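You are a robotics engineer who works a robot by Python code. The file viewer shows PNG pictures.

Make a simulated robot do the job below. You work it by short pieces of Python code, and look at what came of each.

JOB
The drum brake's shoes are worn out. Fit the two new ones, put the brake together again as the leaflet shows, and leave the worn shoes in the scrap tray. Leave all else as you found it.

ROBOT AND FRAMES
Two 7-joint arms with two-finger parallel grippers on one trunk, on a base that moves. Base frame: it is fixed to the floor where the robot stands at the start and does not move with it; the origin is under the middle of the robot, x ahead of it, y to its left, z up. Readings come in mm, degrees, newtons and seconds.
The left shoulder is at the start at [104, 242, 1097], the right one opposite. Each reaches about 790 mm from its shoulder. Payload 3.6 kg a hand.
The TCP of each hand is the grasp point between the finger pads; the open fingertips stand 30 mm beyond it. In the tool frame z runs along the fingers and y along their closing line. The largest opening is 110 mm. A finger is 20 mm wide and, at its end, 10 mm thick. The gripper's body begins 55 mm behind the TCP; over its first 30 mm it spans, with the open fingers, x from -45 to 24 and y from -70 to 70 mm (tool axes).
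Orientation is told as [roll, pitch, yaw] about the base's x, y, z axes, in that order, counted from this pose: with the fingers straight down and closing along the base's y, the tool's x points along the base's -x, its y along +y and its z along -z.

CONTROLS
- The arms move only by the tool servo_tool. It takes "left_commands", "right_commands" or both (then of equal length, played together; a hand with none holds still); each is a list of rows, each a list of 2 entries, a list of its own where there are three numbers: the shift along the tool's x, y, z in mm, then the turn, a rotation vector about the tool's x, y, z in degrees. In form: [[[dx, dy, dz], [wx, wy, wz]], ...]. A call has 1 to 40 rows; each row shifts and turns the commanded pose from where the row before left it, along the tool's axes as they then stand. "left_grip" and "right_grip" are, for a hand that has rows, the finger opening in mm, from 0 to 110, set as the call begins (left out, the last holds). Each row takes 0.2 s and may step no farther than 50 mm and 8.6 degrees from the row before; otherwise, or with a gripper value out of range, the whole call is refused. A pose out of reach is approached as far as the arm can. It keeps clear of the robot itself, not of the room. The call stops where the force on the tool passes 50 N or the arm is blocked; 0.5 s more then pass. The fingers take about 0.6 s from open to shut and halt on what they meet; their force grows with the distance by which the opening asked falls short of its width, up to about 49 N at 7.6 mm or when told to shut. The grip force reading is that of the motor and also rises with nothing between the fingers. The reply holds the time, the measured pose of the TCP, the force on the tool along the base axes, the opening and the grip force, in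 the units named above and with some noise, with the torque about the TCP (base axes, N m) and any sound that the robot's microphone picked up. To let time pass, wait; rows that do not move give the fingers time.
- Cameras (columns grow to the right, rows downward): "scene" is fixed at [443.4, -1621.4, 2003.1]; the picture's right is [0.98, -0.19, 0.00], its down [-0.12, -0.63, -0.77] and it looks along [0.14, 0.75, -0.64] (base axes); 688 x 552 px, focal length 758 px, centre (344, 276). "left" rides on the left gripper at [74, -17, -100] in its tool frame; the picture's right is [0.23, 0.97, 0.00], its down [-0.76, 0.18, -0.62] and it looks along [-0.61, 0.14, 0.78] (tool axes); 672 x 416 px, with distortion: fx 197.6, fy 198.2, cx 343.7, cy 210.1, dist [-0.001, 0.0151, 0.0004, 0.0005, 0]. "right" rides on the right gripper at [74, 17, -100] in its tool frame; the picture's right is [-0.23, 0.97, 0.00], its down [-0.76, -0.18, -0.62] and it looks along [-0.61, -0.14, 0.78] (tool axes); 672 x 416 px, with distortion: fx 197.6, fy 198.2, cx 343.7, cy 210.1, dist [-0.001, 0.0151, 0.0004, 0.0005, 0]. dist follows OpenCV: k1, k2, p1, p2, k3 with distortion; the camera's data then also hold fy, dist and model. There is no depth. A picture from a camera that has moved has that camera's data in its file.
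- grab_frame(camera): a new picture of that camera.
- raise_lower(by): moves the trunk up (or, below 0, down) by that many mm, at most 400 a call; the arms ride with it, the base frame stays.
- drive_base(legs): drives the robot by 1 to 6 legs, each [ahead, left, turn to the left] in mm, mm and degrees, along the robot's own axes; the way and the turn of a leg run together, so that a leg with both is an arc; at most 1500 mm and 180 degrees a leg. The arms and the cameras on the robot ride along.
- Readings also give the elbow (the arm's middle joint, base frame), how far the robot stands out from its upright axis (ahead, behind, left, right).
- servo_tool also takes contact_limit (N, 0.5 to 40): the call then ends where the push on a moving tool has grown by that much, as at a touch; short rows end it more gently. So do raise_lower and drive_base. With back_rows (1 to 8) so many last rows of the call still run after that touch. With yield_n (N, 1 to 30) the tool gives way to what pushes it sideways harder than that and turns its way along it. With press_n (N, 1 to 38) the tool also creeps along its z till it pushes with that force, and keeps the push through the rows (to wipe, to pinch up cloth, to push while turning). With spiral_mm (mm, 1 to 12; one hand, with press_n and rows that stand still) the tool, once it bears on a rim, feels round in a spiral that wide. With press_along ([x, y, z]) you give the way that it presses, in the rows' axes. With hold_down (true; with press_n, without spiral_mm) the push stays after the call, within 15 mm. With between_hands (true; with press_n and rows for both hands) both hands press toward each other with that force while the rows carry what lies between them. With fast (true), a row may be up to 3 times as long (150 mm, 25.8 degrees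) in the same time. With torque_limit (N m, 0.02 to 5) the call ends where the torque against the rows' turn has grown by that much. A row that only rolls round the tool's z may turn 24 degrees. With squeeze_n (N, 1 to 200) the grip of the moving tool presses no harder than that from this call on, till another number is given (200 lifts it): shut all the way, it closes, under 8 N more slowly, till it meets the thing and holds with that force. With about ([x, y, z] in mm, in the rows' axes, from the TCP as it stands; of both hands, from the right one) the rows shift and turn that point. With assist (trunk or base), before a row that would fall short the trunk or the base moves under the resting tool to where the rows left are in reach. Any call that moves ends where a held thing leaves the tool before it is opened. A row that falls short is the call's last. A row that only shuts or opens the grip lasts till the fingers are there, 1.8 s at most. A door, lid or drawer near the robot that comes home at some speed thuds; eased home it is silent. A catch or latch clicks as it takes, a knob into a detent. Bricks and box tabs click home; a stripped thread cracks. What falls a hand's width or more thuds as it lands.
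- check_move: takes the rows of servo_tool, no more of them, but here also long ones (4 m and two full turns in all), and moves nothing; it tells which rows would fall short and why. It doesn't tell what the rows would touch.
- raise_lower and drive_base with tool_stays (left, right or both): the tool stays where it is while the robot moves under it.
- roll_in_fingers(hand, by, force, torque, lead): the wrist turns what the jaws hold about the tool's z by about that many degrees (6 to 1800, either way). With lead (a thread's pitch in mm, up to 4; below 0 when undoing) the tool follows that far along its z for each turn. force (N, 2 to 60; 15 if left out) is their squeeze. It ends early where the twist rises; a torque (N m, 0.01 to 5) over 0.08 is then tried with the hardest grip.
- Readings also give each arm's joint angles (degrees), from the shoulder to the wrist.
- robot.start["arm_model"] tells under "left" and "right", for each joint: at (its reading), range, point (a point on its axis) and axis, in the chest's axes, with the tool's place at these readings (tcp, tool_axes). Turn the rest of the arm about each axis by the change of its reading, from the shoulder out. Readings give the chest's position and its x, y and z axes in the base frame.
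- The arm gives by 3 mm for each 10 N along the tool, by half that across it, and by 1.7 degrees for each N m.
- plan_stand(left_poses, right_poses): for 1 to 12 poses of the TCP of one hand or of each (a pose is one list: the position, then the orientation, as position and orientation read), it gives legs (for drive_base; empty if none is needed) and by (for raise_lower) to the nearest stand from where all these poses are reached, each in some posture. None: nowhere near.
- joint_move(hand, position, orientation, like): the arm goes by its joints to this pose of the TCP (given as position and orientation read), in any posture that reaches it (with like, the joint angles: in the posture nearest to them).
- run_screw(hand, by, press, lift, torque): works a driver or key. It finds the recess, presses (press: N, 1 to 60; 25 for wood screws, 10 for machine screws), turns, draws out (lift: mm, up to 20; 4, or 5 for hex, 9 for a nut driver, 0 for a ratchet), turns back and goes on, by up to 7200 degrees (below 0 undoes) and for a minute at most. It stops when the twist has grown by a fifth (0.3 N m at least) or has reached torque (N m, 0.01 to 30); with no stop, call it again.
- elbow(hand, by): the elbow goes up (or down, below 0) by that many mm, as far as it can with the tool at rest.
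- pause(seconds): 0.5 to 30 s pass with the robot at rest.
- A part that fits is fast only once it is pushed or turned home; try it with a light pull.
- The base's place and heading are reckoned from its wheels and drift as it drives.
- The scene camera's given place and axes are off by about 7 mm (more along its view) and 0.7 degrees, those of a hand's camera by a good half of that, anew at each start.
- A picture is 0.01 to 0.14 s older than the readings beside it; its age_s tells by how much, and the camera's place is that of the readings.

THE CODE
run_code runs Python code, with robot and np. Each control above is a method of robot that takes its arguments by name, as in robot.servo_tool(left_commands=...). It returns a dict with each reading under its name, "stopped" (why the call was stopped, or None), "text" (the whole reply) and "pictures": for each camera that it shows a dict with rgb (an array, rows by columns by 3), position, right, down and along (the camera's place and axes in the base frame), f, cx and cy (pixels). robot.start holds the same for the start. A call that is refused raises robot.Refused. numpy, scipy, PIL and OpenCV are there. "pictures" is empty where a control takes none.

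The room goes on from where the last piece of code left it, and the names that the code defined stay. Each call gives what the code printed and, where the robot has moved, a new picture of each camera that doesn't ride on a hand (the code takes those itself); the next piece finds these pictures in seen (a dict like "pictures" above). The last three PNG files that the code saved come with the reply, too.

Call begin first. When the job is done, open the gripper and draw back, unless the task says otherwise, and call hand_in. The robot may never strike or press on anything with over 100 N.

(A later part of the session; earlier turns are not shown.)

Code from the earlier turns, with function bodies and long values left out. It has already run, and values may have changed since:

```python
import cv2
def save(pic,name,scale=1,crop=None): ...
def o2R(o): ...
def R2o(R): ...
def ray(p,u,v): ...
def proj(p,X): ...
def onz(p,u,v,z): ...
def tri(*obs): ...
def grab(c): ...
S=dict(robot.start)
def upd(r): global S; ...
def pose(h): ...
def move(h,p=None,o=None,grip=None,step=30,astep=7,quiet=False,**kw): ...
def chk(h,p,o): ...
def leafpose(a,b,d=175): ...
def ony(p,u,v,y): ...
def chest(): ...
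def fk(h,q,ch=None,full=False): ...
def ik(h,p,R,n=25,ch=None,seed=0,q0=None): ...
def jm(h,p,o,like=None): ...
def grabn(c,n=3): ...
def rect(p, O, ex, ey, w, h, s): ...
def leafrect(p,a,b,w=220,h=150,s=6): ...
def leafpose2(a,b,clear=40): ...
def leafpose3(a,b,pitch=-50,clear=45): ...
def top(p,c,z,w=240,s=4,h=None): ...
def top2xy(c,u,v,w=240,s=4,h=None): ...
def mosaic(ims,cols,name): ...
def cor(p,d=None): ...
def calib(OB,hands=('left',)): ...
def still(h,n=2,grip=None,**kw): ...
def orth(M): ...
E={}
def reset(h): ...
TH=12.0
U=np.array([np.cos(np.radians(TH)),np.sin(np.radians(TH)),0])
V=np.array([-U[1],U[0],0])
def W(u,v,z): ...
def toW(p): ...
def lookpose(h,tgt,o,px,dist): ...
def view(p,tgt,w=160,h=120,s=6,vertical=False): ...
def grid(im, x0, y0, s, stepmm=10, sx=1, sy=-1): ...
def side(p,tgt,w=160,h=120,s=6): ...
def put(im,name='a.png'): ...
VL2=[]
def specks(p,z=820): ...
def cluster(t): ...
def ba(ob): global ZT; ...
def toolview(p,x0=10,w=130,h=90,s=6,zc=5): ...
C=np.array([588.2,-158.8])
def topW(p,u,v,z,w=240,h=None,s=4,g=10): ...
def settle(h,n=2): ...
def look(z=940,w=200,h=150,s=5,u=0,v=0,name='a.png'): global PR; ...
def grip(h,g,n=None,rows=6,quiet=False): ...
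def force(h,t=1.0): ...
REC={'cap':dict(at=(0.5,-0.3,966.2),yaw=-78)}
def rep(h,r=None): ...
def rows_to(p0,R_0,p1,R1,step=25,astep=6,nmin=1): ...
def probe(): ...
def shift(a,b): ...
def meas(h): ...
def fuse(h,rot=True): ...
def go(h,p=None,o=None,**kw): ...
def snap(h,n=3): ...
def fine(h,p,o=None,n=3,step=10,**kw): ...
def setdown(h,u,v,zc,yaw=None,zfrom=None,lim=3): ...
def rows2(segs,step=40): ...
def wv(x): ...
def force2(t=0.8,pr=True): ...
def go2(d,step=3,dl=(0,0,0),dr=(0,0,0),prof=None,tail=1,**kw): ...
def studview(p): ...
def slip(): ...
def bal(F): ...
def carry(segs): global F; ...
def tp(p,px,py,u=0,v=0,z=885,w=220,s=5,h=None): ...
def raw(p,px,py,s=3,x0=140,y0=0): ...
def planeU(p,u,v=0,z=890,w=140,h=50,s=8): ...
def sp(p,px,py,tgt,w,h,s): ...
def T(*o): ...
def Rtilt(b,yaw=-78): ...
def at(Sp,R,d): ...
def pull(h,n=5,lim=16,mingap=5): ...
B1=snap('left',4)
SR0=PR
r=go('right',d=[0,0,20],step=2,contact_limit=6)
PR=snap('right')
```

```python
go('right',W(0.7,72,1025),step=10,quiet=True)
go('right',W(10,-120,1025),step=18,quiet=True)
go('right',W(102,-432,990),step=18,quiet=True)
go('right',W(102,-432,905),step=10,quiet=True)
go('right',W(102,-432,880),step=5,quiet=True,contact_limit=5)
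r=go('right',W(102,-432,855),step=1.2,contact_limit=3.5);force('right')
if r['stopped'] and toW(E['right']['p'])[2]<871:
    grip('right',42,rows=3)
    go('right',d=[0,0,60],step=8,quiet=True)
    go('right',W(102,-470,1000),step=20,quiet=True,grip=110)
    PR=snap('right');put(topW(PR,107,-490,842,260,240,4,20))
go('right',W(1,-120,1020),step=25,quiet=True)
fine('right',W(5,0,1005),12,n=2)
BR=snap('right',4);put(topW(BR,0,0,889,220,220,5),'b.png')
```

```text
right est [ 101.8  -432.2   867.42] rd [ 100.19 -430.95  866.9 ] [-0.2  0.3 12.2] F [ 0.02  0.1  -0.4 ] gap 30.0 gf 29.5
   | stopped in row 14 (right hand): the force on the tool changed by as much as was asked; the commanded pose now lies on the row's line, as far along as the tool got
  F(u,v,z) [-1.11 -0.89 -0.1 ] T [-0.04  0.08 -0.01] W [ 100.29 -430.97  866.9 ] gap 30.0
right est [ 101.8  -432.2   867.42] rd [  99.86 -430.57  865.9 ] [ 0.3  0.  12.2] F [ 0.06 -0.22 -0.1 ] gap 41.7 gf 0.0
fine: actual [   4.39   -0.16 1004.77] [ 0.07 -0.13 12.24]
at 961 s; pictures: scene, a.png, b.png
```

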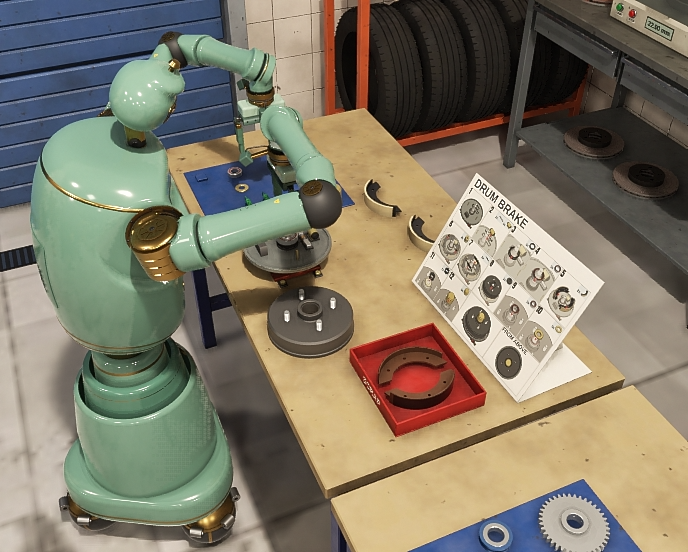

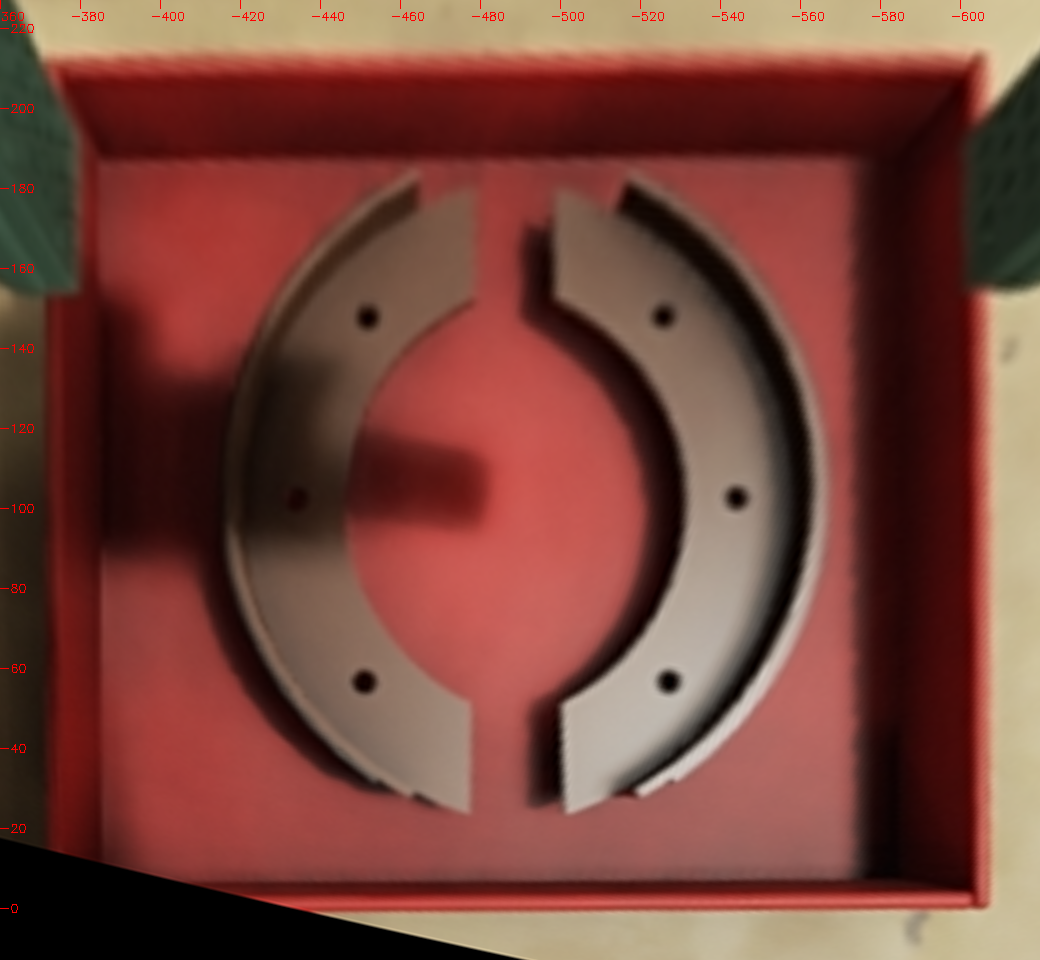

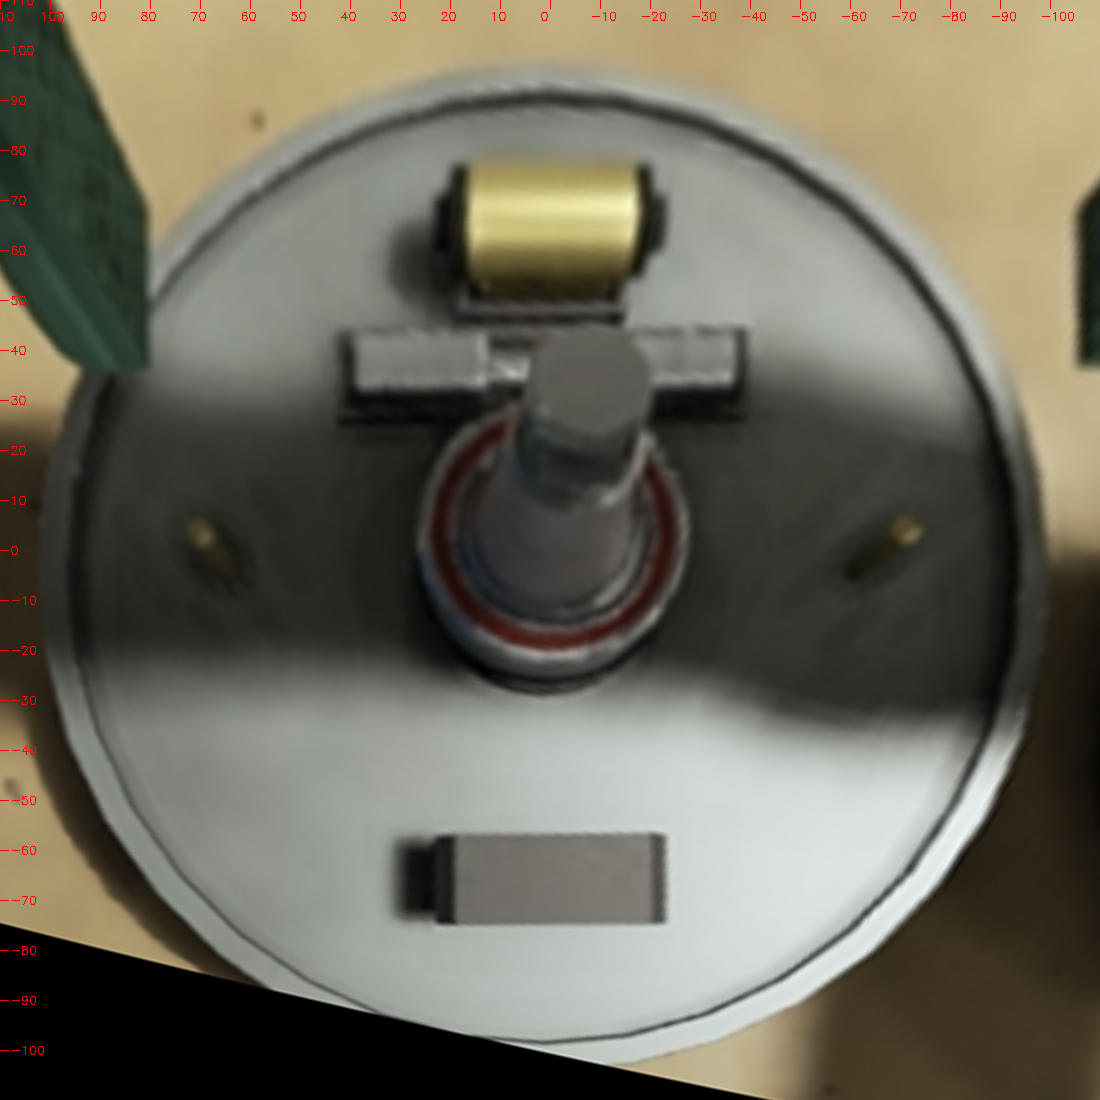

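```python
put(topW(cor(VL2[6]),320,30,840,400,200,3,20))
put(topW(cor(VL2[4]),320,30,840,400,200,3,20),'b.png')
go('right',W(0,-250,1030),step=25,quiet=True)
def ps(p,o): return [float(x) for x in p]+[float(x) for x in o]
print(robot.plan_stand(left_poses=[ps(W(290,126,864),[0,0,-78])])['text'])
print(robot.plan_stand(right_poses=[ps(W(320,-57,864),[0,0,102])])['text'])
print(robot.plan_stand(right_poses=[ps(W(320,-57,864),[0,0,102]),ps(W(290,126,864),[0,0,102])])['text'])
chk('left',W(290,126,864),[0,0,-78]);chk('right',W(320,-57,864),[0,0,102])
```

```text
legs: [[75.0, -75.0, 0.0], [0.0, 0.0, -15.0]]
by: 0.0
legs: [[75.0, 0.0, 0.0], [0.0, 0.0, 30.0]]
by: 0.0
legs: [[75.0, 75.0, 0.0], [0.0, 0.0, 30.0]]
by: 0.0
left hand would fall short: row 8 (row 8: the arm is stretched; short by 28.0 mm and 0.0 degrees; the last pose is in reach with the trunk moved by -100.0 mm; with assist the robot looks for a place from which the rows are in reach)
right hand would fall short: row 11, 12 (row 11: the arm is stretched; short by 25.0 mm and 5.0 degrees; the last pose is in reach with the trunk moved by -150.0 mm; with assist the robot looks for a place from which the rows are in reach)
at 964 s; pictures: scene, a.png, b.png
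```

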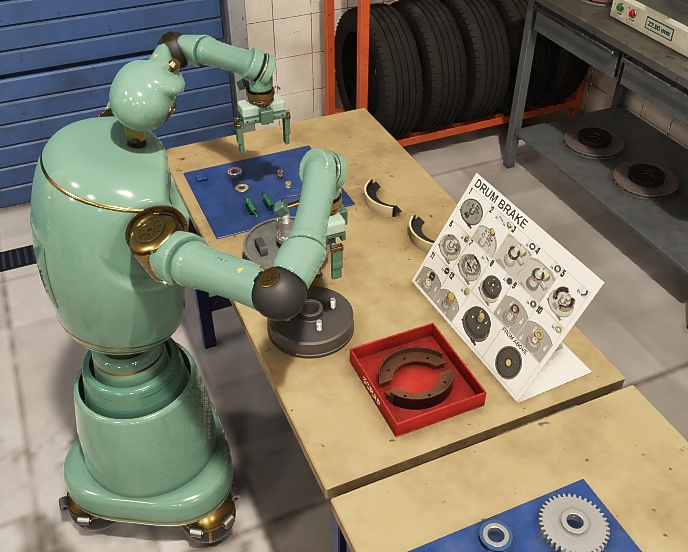

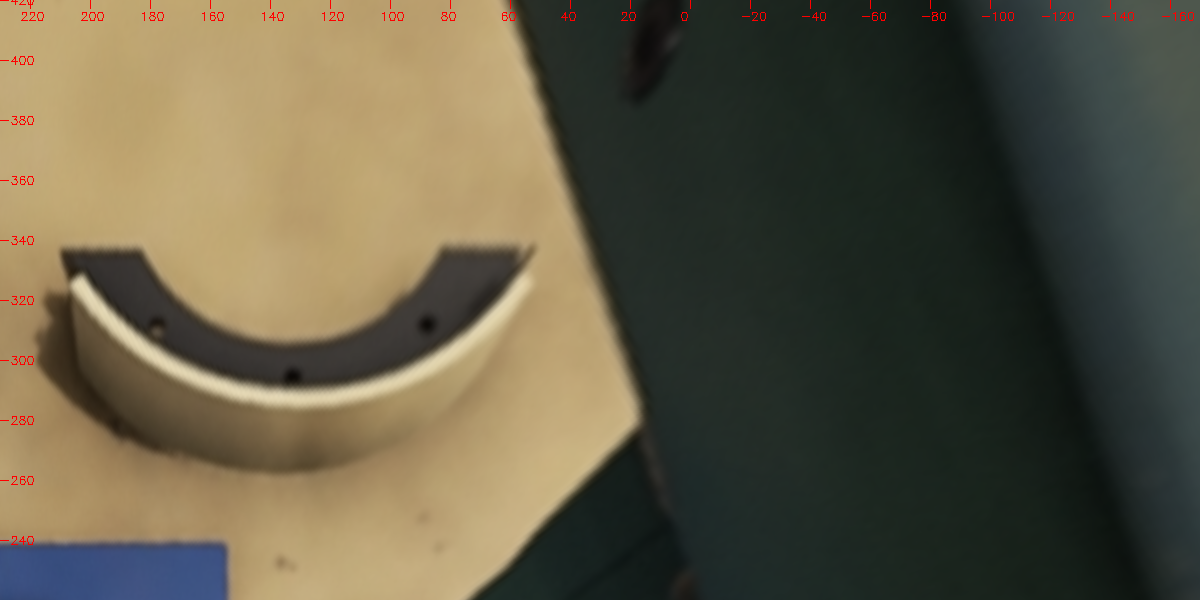

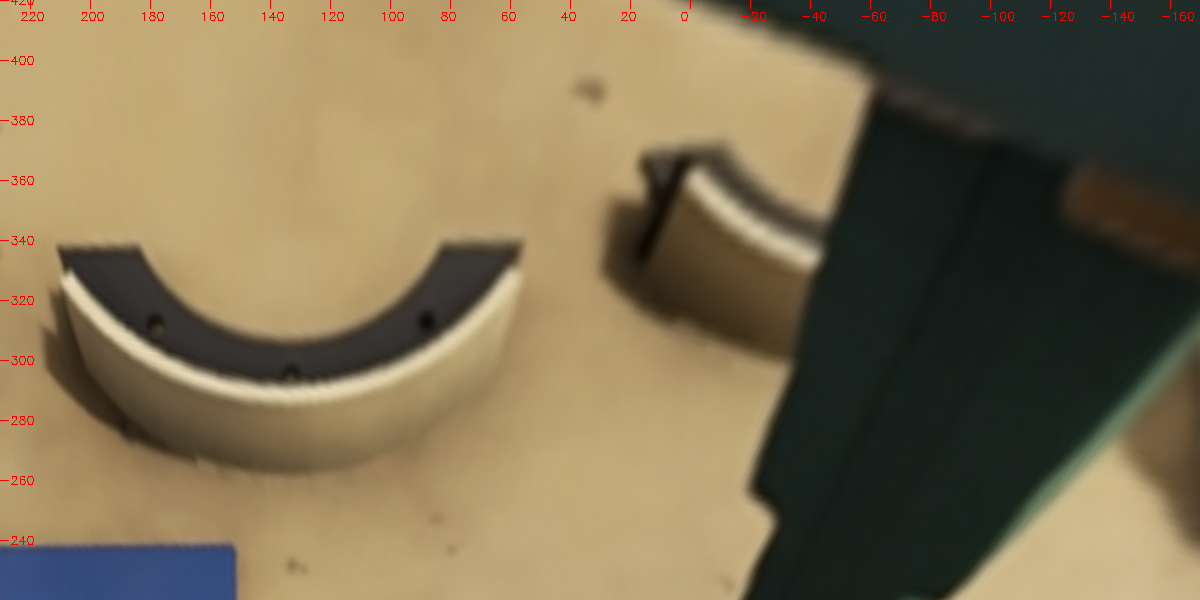

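```python
go('left',W(60,260,1090),step=25,quiet=True);go('right',W(60,-200,1090),step=25,quiet=True)
def chestinfo():
    cp,cR=chest();print('chest',toW(cp),'bow',np.degrees(np.arcsin(-cR[2,0])),S['trunk travel left (down, up)'],'shoulder',toW(cp+cR@[19.4,241.8,0]),toW(cp+cR@[19.4,-241.8,0]))
chestinfo()
r=upd(robot.raise_lower(by=-50));chestinfo();print(r['stopped'],toW(r['left_position']),toW(r['right_position']))
for h in E:reset(h)
```

```text
chest [-333.57   44.32 1096.  ] bow 13.957376150123327 [-215.0, 548.0] shoulder [-314.4   286.11 1091.3 ] [-315.1  -197.52 1091.34]
chest [-312.85   45.13 1047.5 ] bow 17.45760312372209 [-159.0, 604.0] shoulder [-293.97  286.91 1041.68] [-294.72 -196.7  1041.68]
None [  58.91  259.83 1040.8 ] [  58.95 -199.31 1041.3 ]
at 968 s; pictures: scene
```

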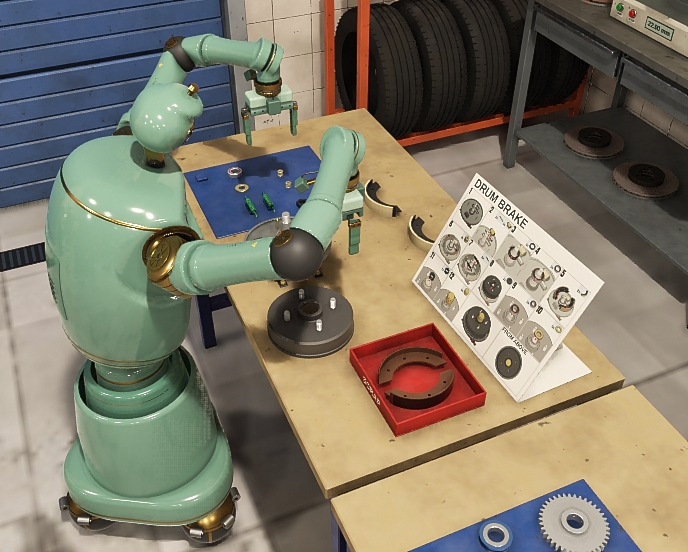

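```python
print(S['robot x, y, heading'])
r=upd(robot.drive_base(legs=[[45,0,0]],contact_limit=10));print(r['stopped'],r['robot x, y, heading']);chestinfo()
for h in E:reset(h)
def gray(p,z=885,w=200): return cv2.GaussianBlur(topW(p,0,0,z,w,w,3,0).astype(np.float32).mean(2),(0,0),1.5)
def hp(g): 
    l=np.log(g+15);return l-cv2.GaussianBlur(l,(0,0),12)
def reloc(ref,h,z=885,w=200,apply=True,mask=None):
    global C,TH,U,V
    p=snap(h,3)
    a=hp(ref);b=hp(gray(p,z,w));M=np.eye(2,3,dtype=np.float32)
    cc,M=cv2.findTransformECC(a,b,M,cv2.MOTION_EUCLIDEAN,(3,200,1e-6),mask,5)
    c=np.array([a.shape[1]/2,a.shape[0]/2,1]);s=(M@c-c[:2])/3
    du,dv=-s[1],-s[0];dth=-np.degrees(np.arctan2(M[1,0],M[0,0]))
    print('reloc cc',round(cc,3),'du,dv',round(du,2),round(dv,2),'dth',round(dth,2))
    if apply:
        C=C+(du*U+dv*V)[:2];TH+=dth
        U=np.array([np.cos(np.radians(TH)),np.sin(np.radians(TH)),0]);V=np.array([-U[1],U[0],0])
    return p
FR0=(C.copy(),TH)
GBR=gray(BR)
go('right',W(5,-100,1020),step=20,quiet=True)
fine('right',W(5,0,1005),12,n=3);print(S['right_joint angles'])
p=reloc(GBR,'right',apply=False)
put(topW(p,0,0,889,220,220,5),'b.png')
```

```text
[165.9, -202.4, 11.9]
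None [212.3, -192.8, 11.9]
chest [-268.15   43.81 1046.  ] bow 17.565747418607167 [-160.0, 603.0] shoulder [-248.91  285.55 1040.15] [-250.4  -198.05 1040.15]
fine: actual [   4.6    -0.11 1005.94] [ 0.07 -0.33 12.08]
[148.6, 21.5, -99.6, 118.7, 154.9, -94.0, 118.1]
reloc cc 0.953 du,dv 0.49 -0.3 dth 0.1
at 977 s; pictures: scene, b.png
```

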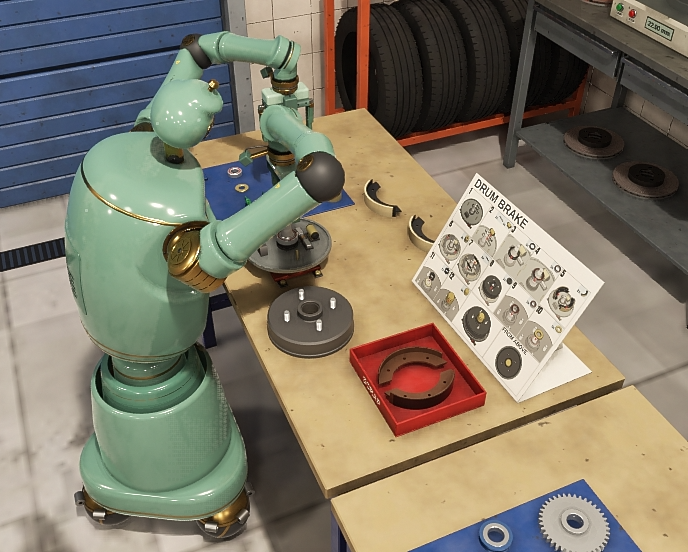

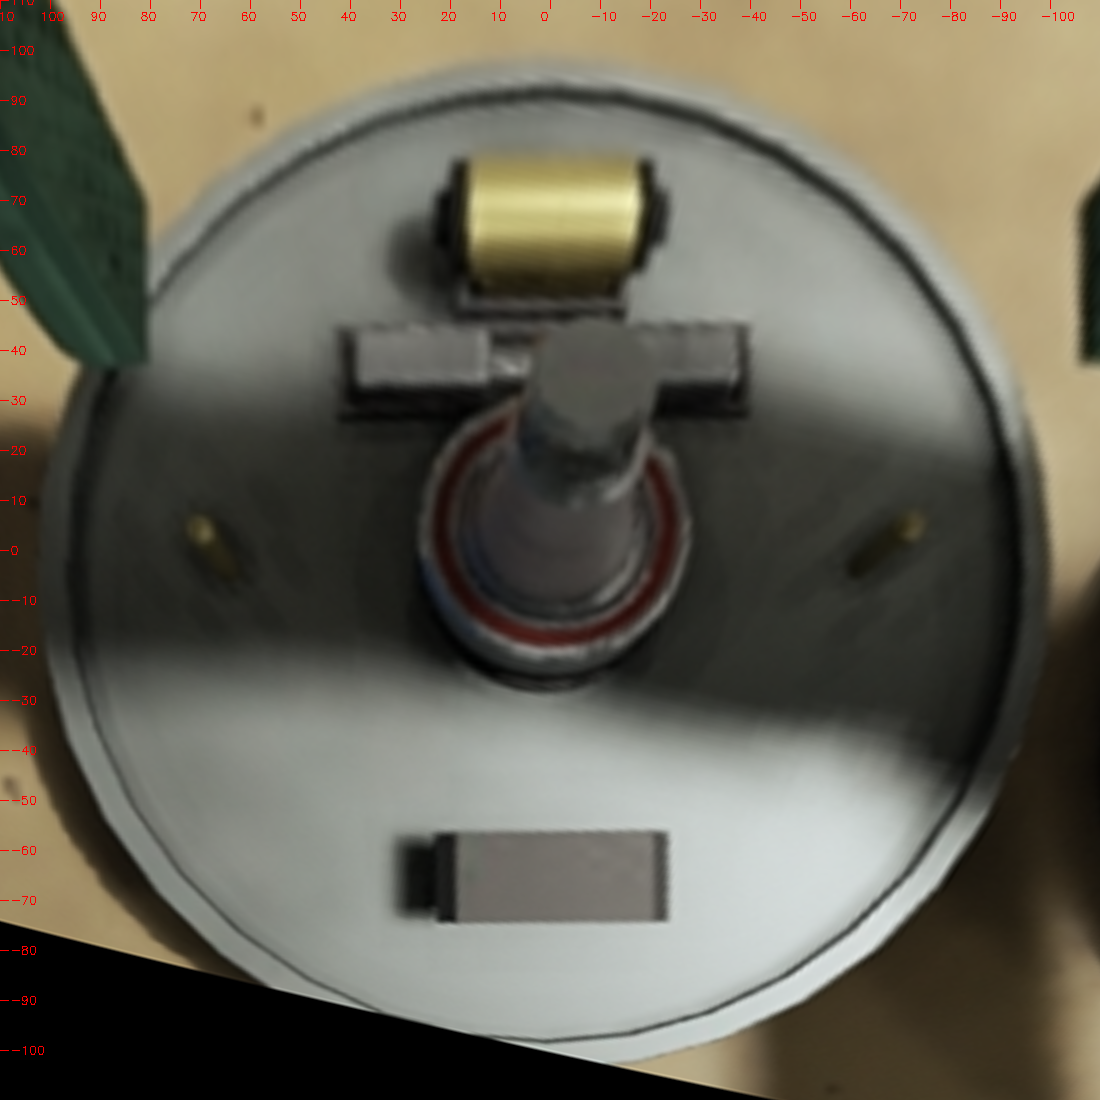

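```python
go('right',W(120,-40,1005),60,step=20,quiet=True)
go('right',W(250,-55,960),102,step=20,quiet=True,grip=60)
fine('right',W(300,-58,930),102,n=2);print(S['right_joint angles'],toW(S['right_elbow']))
PR=snap('right');put(topW(PR,335,-60,840.4,190,130,6),'b.png');save(PR,'a.png',2)
chk('right',W(326,-60,864),[0,0,104])
```

```text
fine: actual [300.   -57.31 930.7 ] [ -0.04   0.27 102.06]
[108.8, 7.0, -73.9, 46.3, 126.1, -129.3, -5.3] [  59.17 -208.87 1063.9 ]
every row is in reach
at 986 s; pictures: scene, b.png, a.png
```

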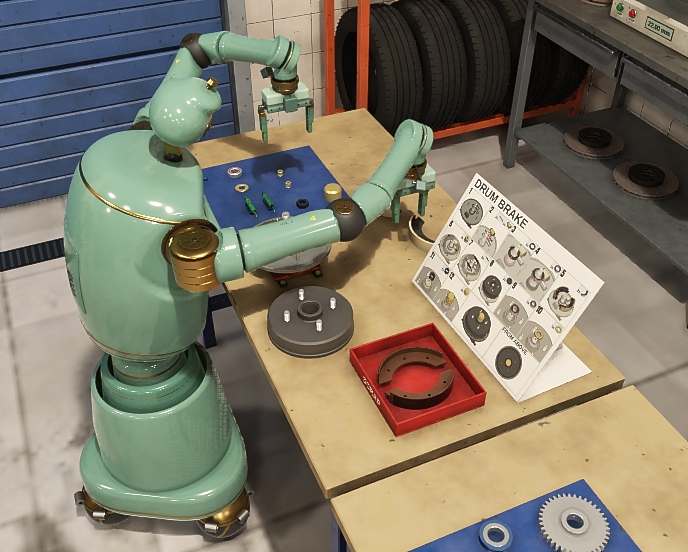

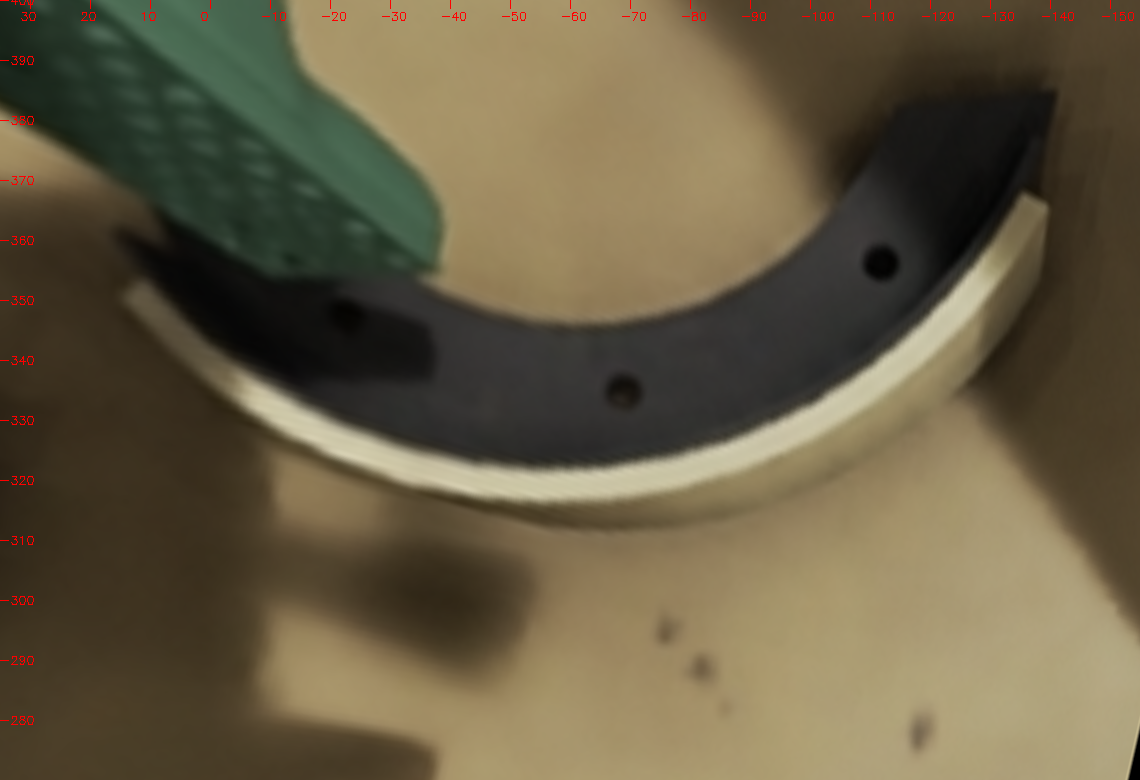

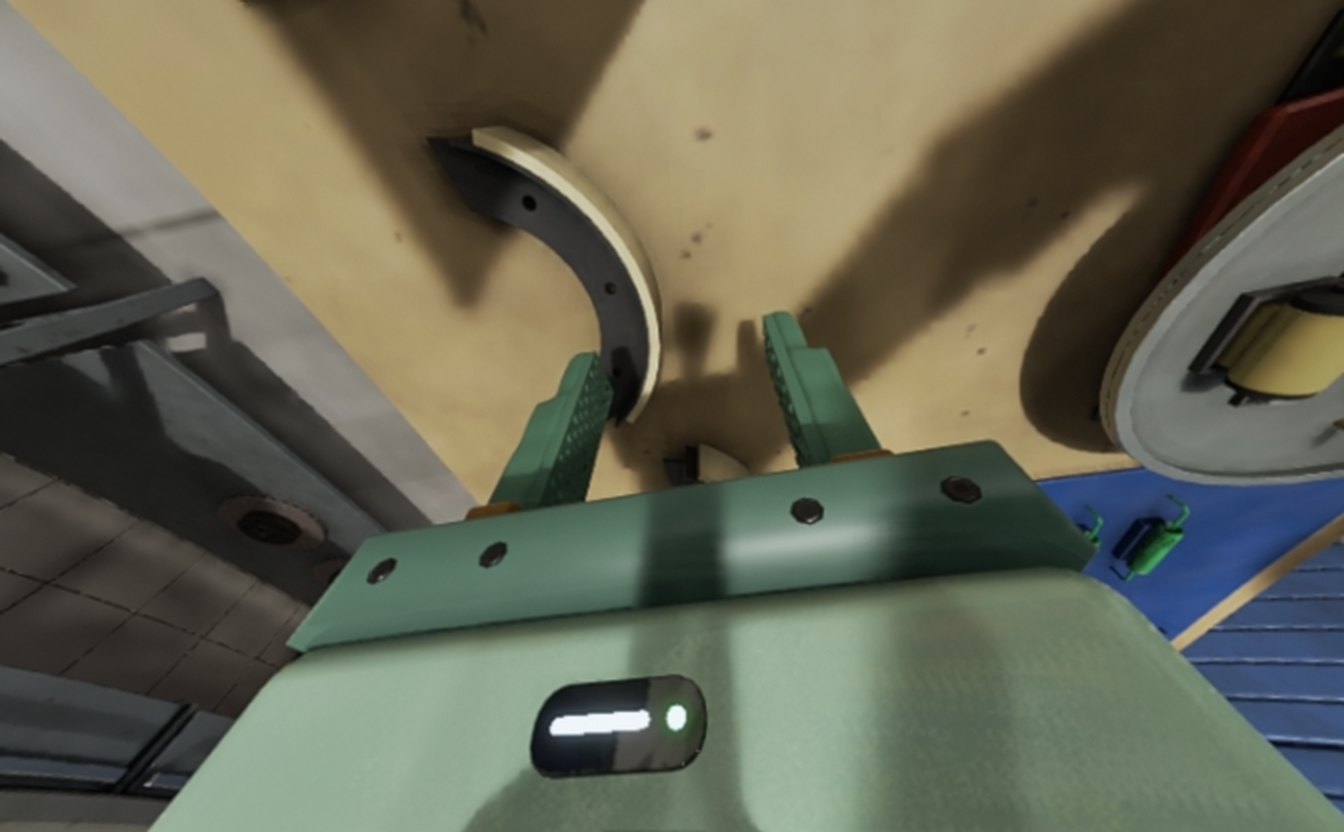

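```python
G2=W(331.2,-69.2,864.5)
chk('right',G2+[0,0,30],[0,0,107.6]);chk('right',G2,[0,0,107.6])
go('right',W(320,-66,900),107.6,grip=48,step=8,quiet=True)
fine('right',G2+[0,0,28],107.6,n=2,step=4);print(S['right_joint angles'],S['text'][-150:])
PR=snap('right');put(topW(PR,335,-60,840.4,190,130,6),'b.png')
```

```text
every row is in reach
every row is in reach
fine: actual [332.11 -69.61 892.1 ] [  0.12  -0.07 107.75]
[107.3, -2.4, -71.1, 22.3, 113.6, -120.1, -31.3] .0, 518.0, 300.0]
chest position: [314.2, -171.3, 1050.4]
chest axes: [[0.9352, 0.1957, -0.2953], [-0.2049, 0.9788, -0.0001], [0.289, 0.0606, 0.9554]]
at 991 s; pictures: scene, b.png
```

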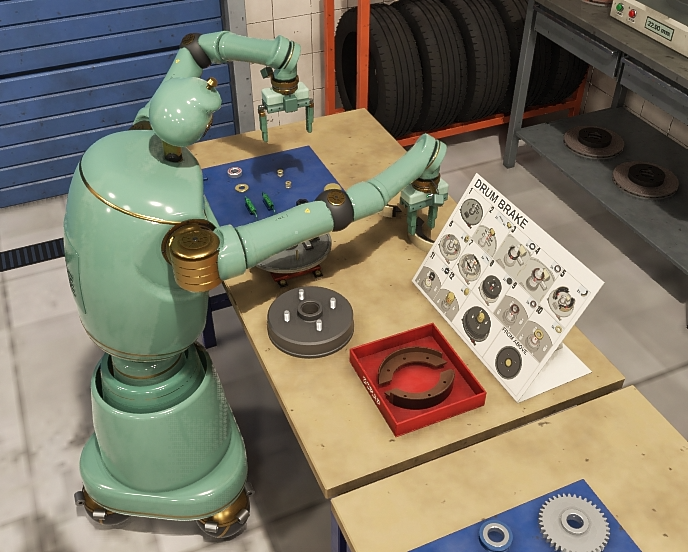

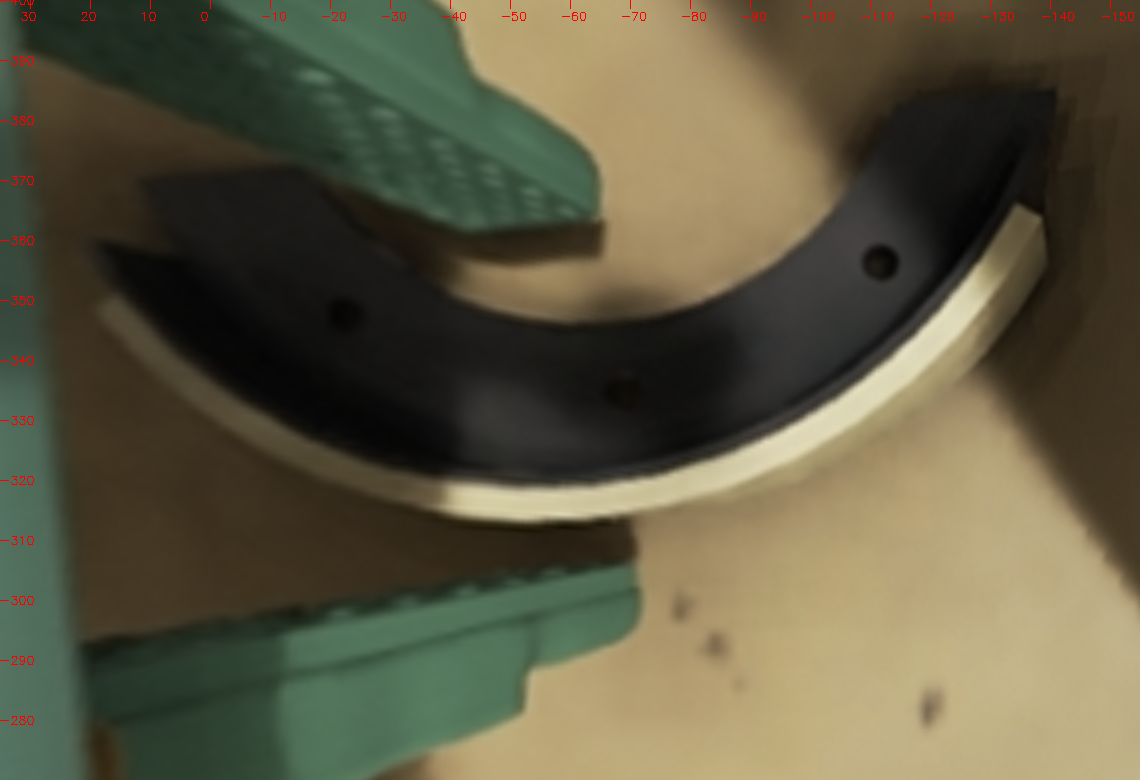

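```python
r=go('right',W(330.6,-69.3,864.4),step=2,contact_limit=3.5)
grip('right',0,35);force('right')
go('right',d=[0,0,12],step=2,contact_limit=8)
go('right',W(300,-66,905),step=6,quiet=True)
go('right',W(200,-66,975),step=12,quiet=True)
def toolplane(p,z,w=120,h=170,s=6,y0=0):
    # picture up = tool -x, picture left = tool +y
    R,P=p['R'],p['tcp']
    return grid(rect(p,P+R@np.array([-h/2,y0+w/2,z]),-R[:,1],R[:,0],w,h,s),y0+w/2,-h/2,s,10,sx=-1,sy=1)
PR=snap('right');H2=PR
mosaic([toolplane(PR,24,90,170,6,-15),toolplane(REC['shoeL']['out'],24,90,170,6,-15)],2,'a.png')
```

```text
right est [330.63 -69.22 864.33] rd [330.83 -68.79 863.5 ] [  0.2   0.  107.7] F [-0.84 -0.13  0.3 ] gap 47.9 gf 0.0
right est [330.63 -69.22 864.33] rd [329.34 -68.57 862.2 ] [ -0.1   0.1 107.6] F [ 0.27 -0.16 -0.9 ] gap 33.0 gf 29.4
  F(u,v,z) [-0.79 -0.34  0.3 ] T [-0.01 -0.02 -0.01] W [329.36 -68.47 862.2 ] gap 33.1
right est [330.85 -69.09 876.38] rd [332.97 -68.32 876.8 ] [  0.    0.1 107.6] F [ 0.58 -0.63 -2.5 ] gap 33.1 gf 29.2
at 1004 s; pictures: scene, a.png
```

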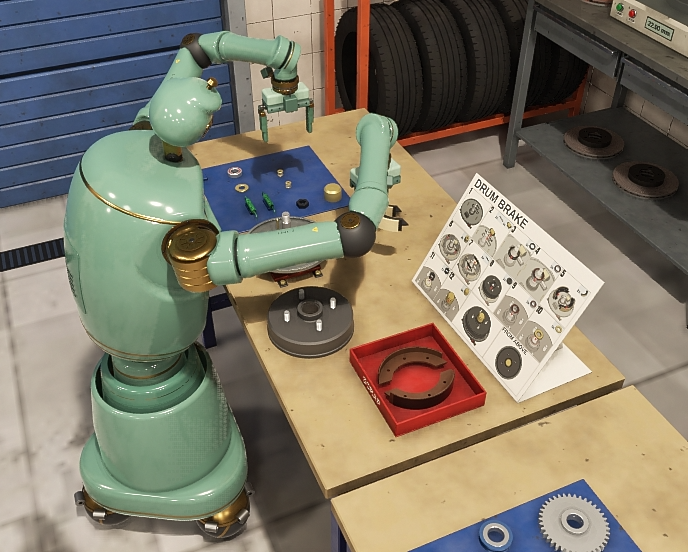

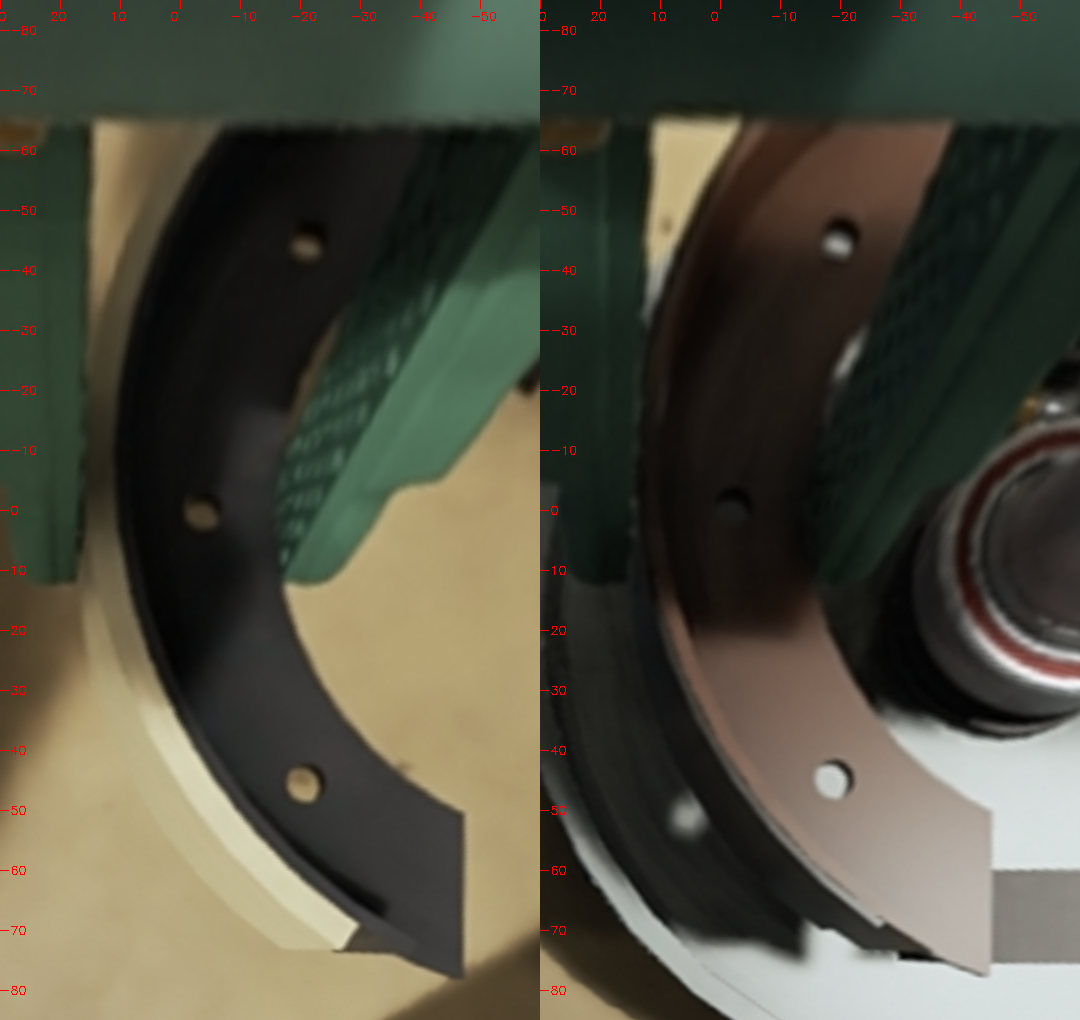

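```python
go('right',W(150,-110,975),150,step=12,astep=5,quiet=True)
go('right',W(90,-110,975),192.3,step=12,astep=5,quiet=True)
go('right',W(1.7,-85,965),step=10,quiet=True)
fine('right',W(1.7,-72.1,948),192.3,n=2,step=5);print(S['right_joint angles'])
PR=snap('right');zw=toW(PR['tcp'])[2]-24
mosaic([topW(PR,0,-55,zw,90,170,6),topW(PR,0,-55,892,90,170,6)],2,'a.png')
```

```text
fine: actual [  2.17 -71.83 947.99] [   0.17    0.11 -167.87]
[114.0, 34.9, -75.4, 131.9, 149.9, -124.4, -37.7]
at 1015 s; pictures: scene, a.png
```

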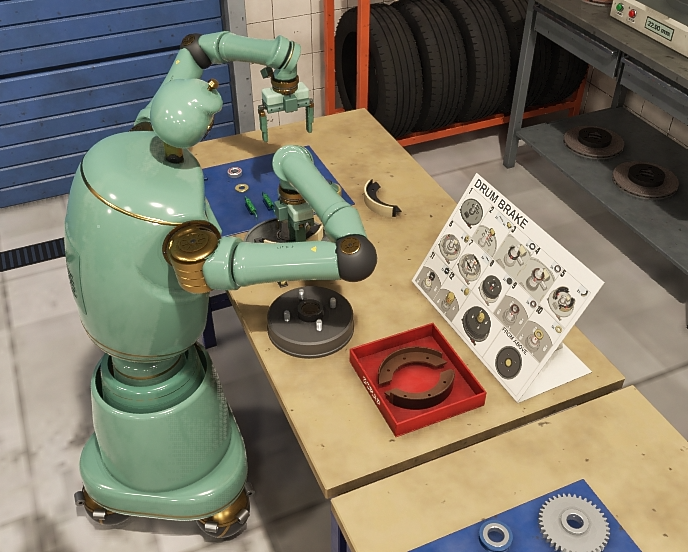

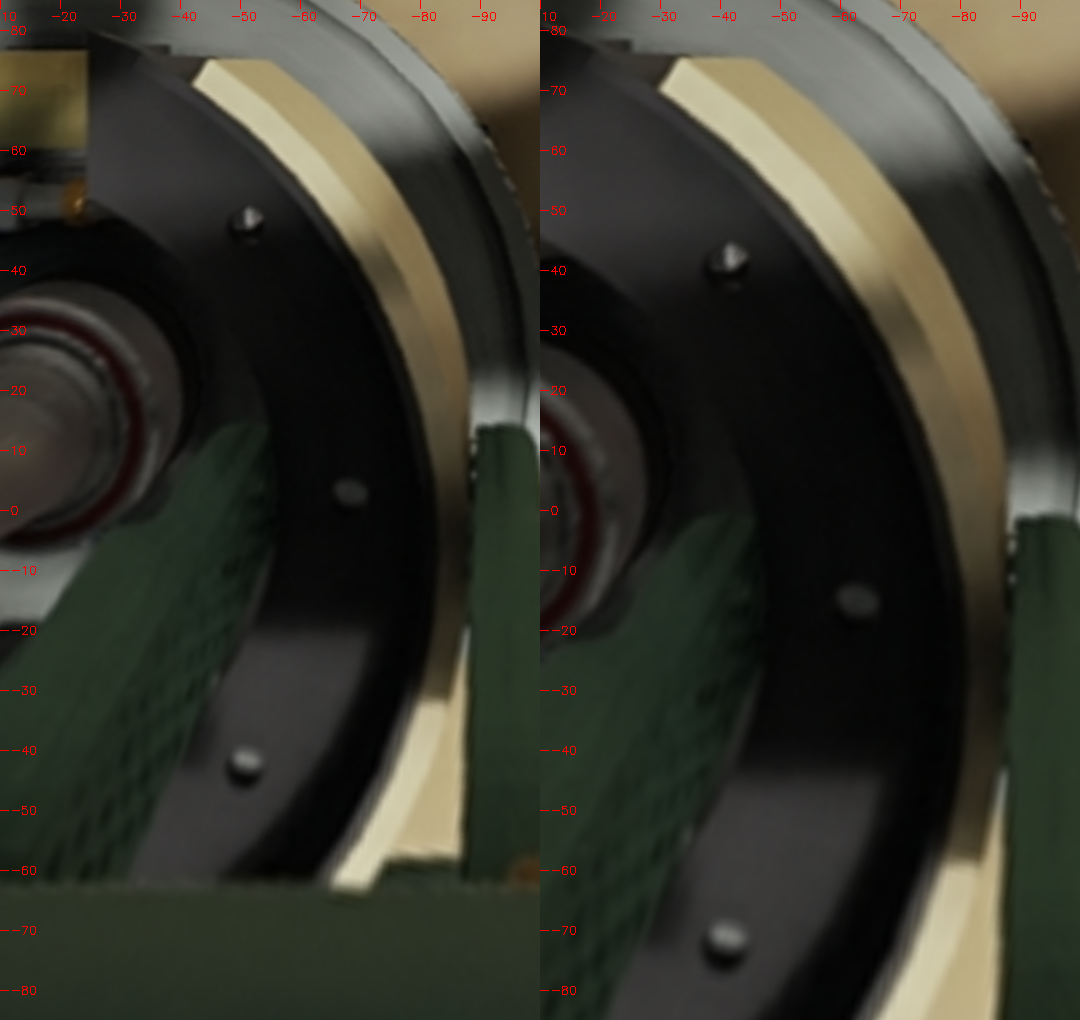

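```python
def gam(im,g=0.55): return (255*(im/255.)**g).astype(np.uint8)
fine('right',W(1.7,-110,948),192.3,n=2,step=8)
PR=snap('right',4)
mosaic([gam(topW(PR,1,-68,898.5,40,40,14)),gam(topW(BR,1,-68,898.5,40,40,14)),gam(topW(SR0,1,-68,898.5,40,40,14)),gam(topW(B1,1,-68,898.5,40,40,14))],2,'a.png')
```

```text
fine: actual [   2.42 -110.73  947.96] [   0.1     0.16 -167.95]
at 1019 s; pictures: scene, a.png
```

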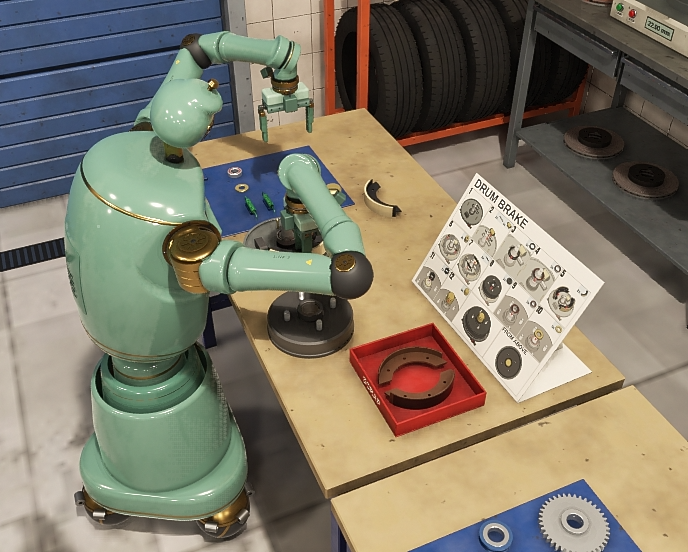

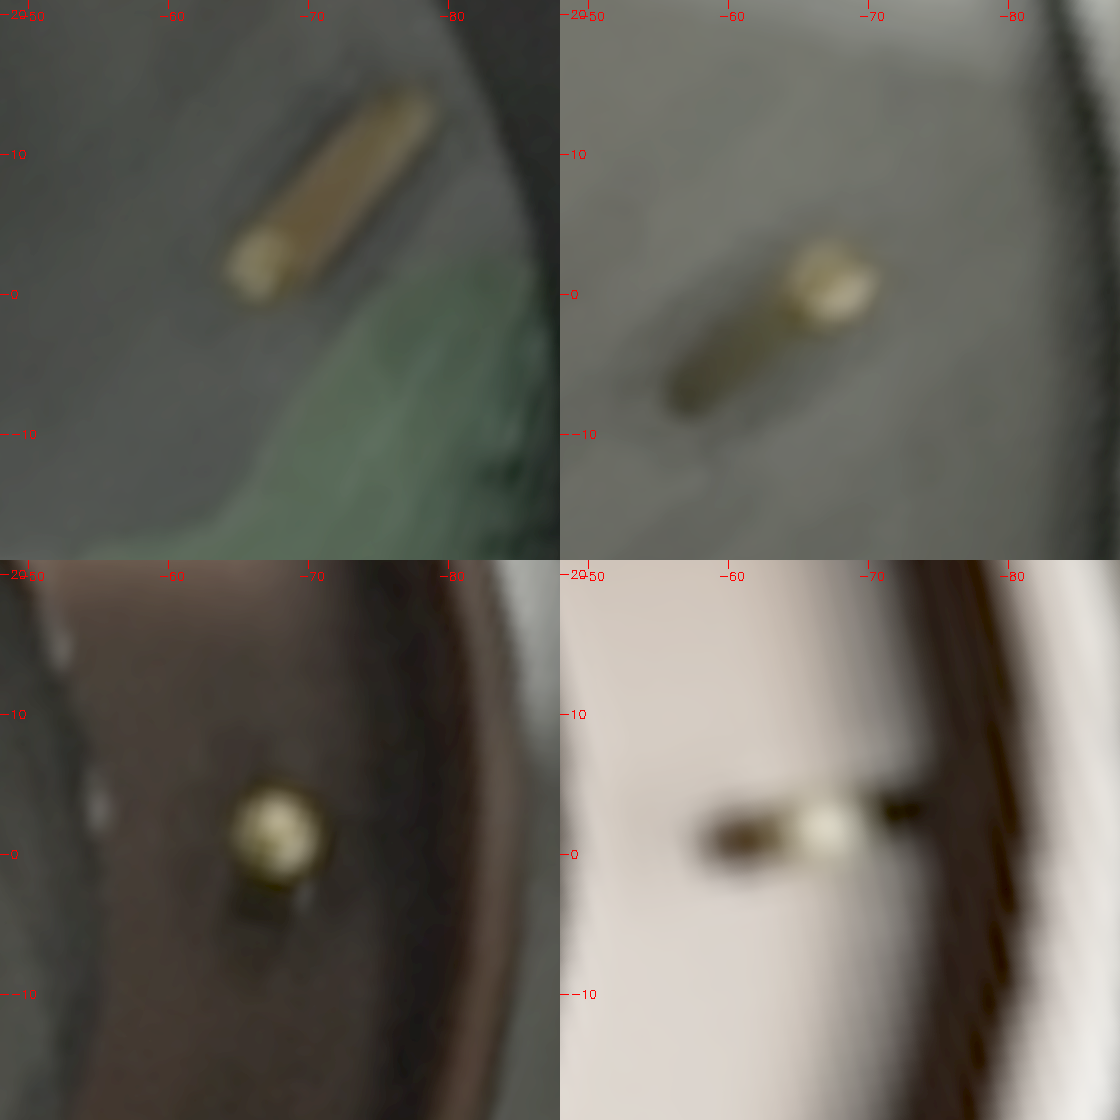

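```python
go('right',W(1.7,-71.1,948),step=6,quiet=True)
fine('right',W(1.7,-71.1,934),192.3,n=2,step=4)
r=go('right',W(1.7,-71.1,908),step=1,contact_limit=4);force('right')
PR=snap('right');zw=toW(PR['tcp'])[2]-24;print(zw)
put(gam(topW(PR,0,-55,zw,120,170,6)))
```

```text
fine: actual [  0.8  -70.83 934.82] [   0.21    0.13 -167.89]
right est [  1.65 -71.09 920.02] rd [  2.46 -69.73 920.1 ] [   0.2    0.1 -167.9] F [-0.46 -2.66 -2.8 ] gap 33.1 gf 29.1
   | stopped in row 16 (right hand): the force on the tool changed by as much as was asked; the commanded pose now lies on the row's line, as far along as the tool got
  F(u,v,z) [-0.42 -2.47 -2.8 ] T [-0.07  0.04  0.  ] W [  2.46 -69.73 920.1 ] gap 33.0
896.0446507474455
at 1029 s; pictures: scene, a.png
```

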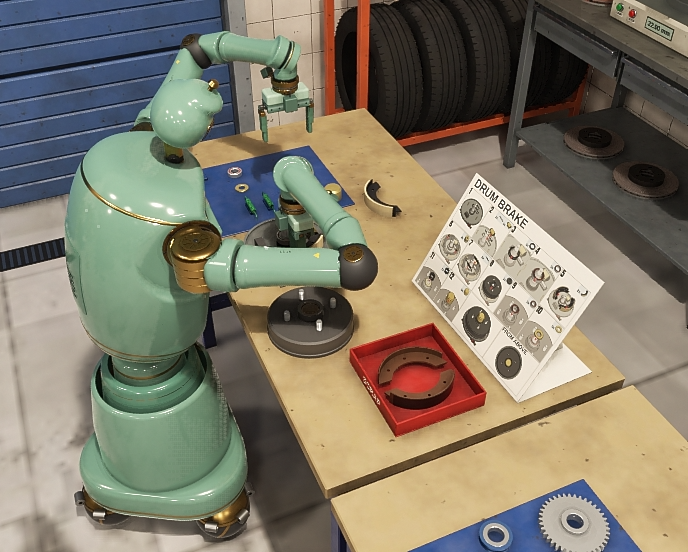

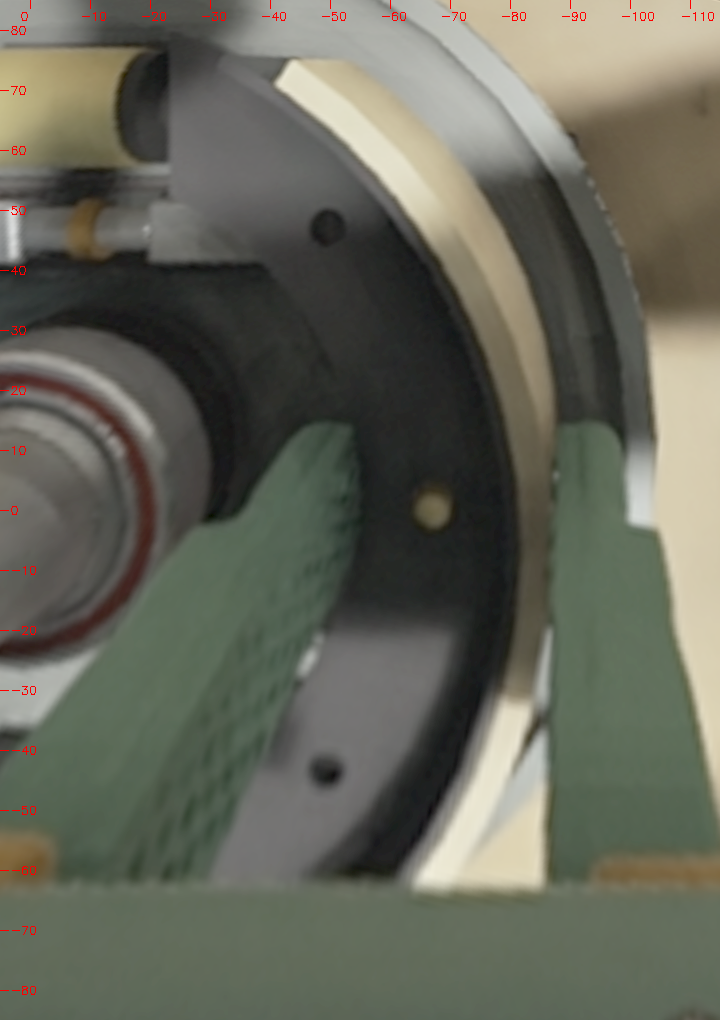

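```python
go('right',d=-0.7*V,dofuse=False,quiet=True);force('right',0.5)
p=toW(E['right']['p'])
r=go('right',W(p[0],p[1],908),step=1,contact_limit=6);force('right')
PR=snap('right');zw=toW(PR['tcp'])[2]-24;print(zw)
put(gam(topW(PR,0,-55,889,120,170,6)))
```

```text
F(u,v,z) [ 1.08 -1.66 -2.2 ] T [-0.07 -0.04  0.01] W [  2.26 -69.69 919.9 ] gap 33.0
right est [  1.65 -71.79 912.55] rd [  1.65 -71.1  912.6 ] [  -0.1    0.2 -167.9] F [-0.3  -0.45 -1.2 ] gap 33.0 gf 29.3
   | stopped in row 12 (right hand): the force on the tool changed by as much as was asked; the commanded pose now lies on the row's line, as far along as the tool got
  F(u,v,z) [ 0.2  -0.96 -1.6 ] T [-0.02 -0.03  0.03] W [  1.58 -70.98 912.7 ] gap 33.0
888.6910413047411
at 1035 s; pictures: scene, a.png
```

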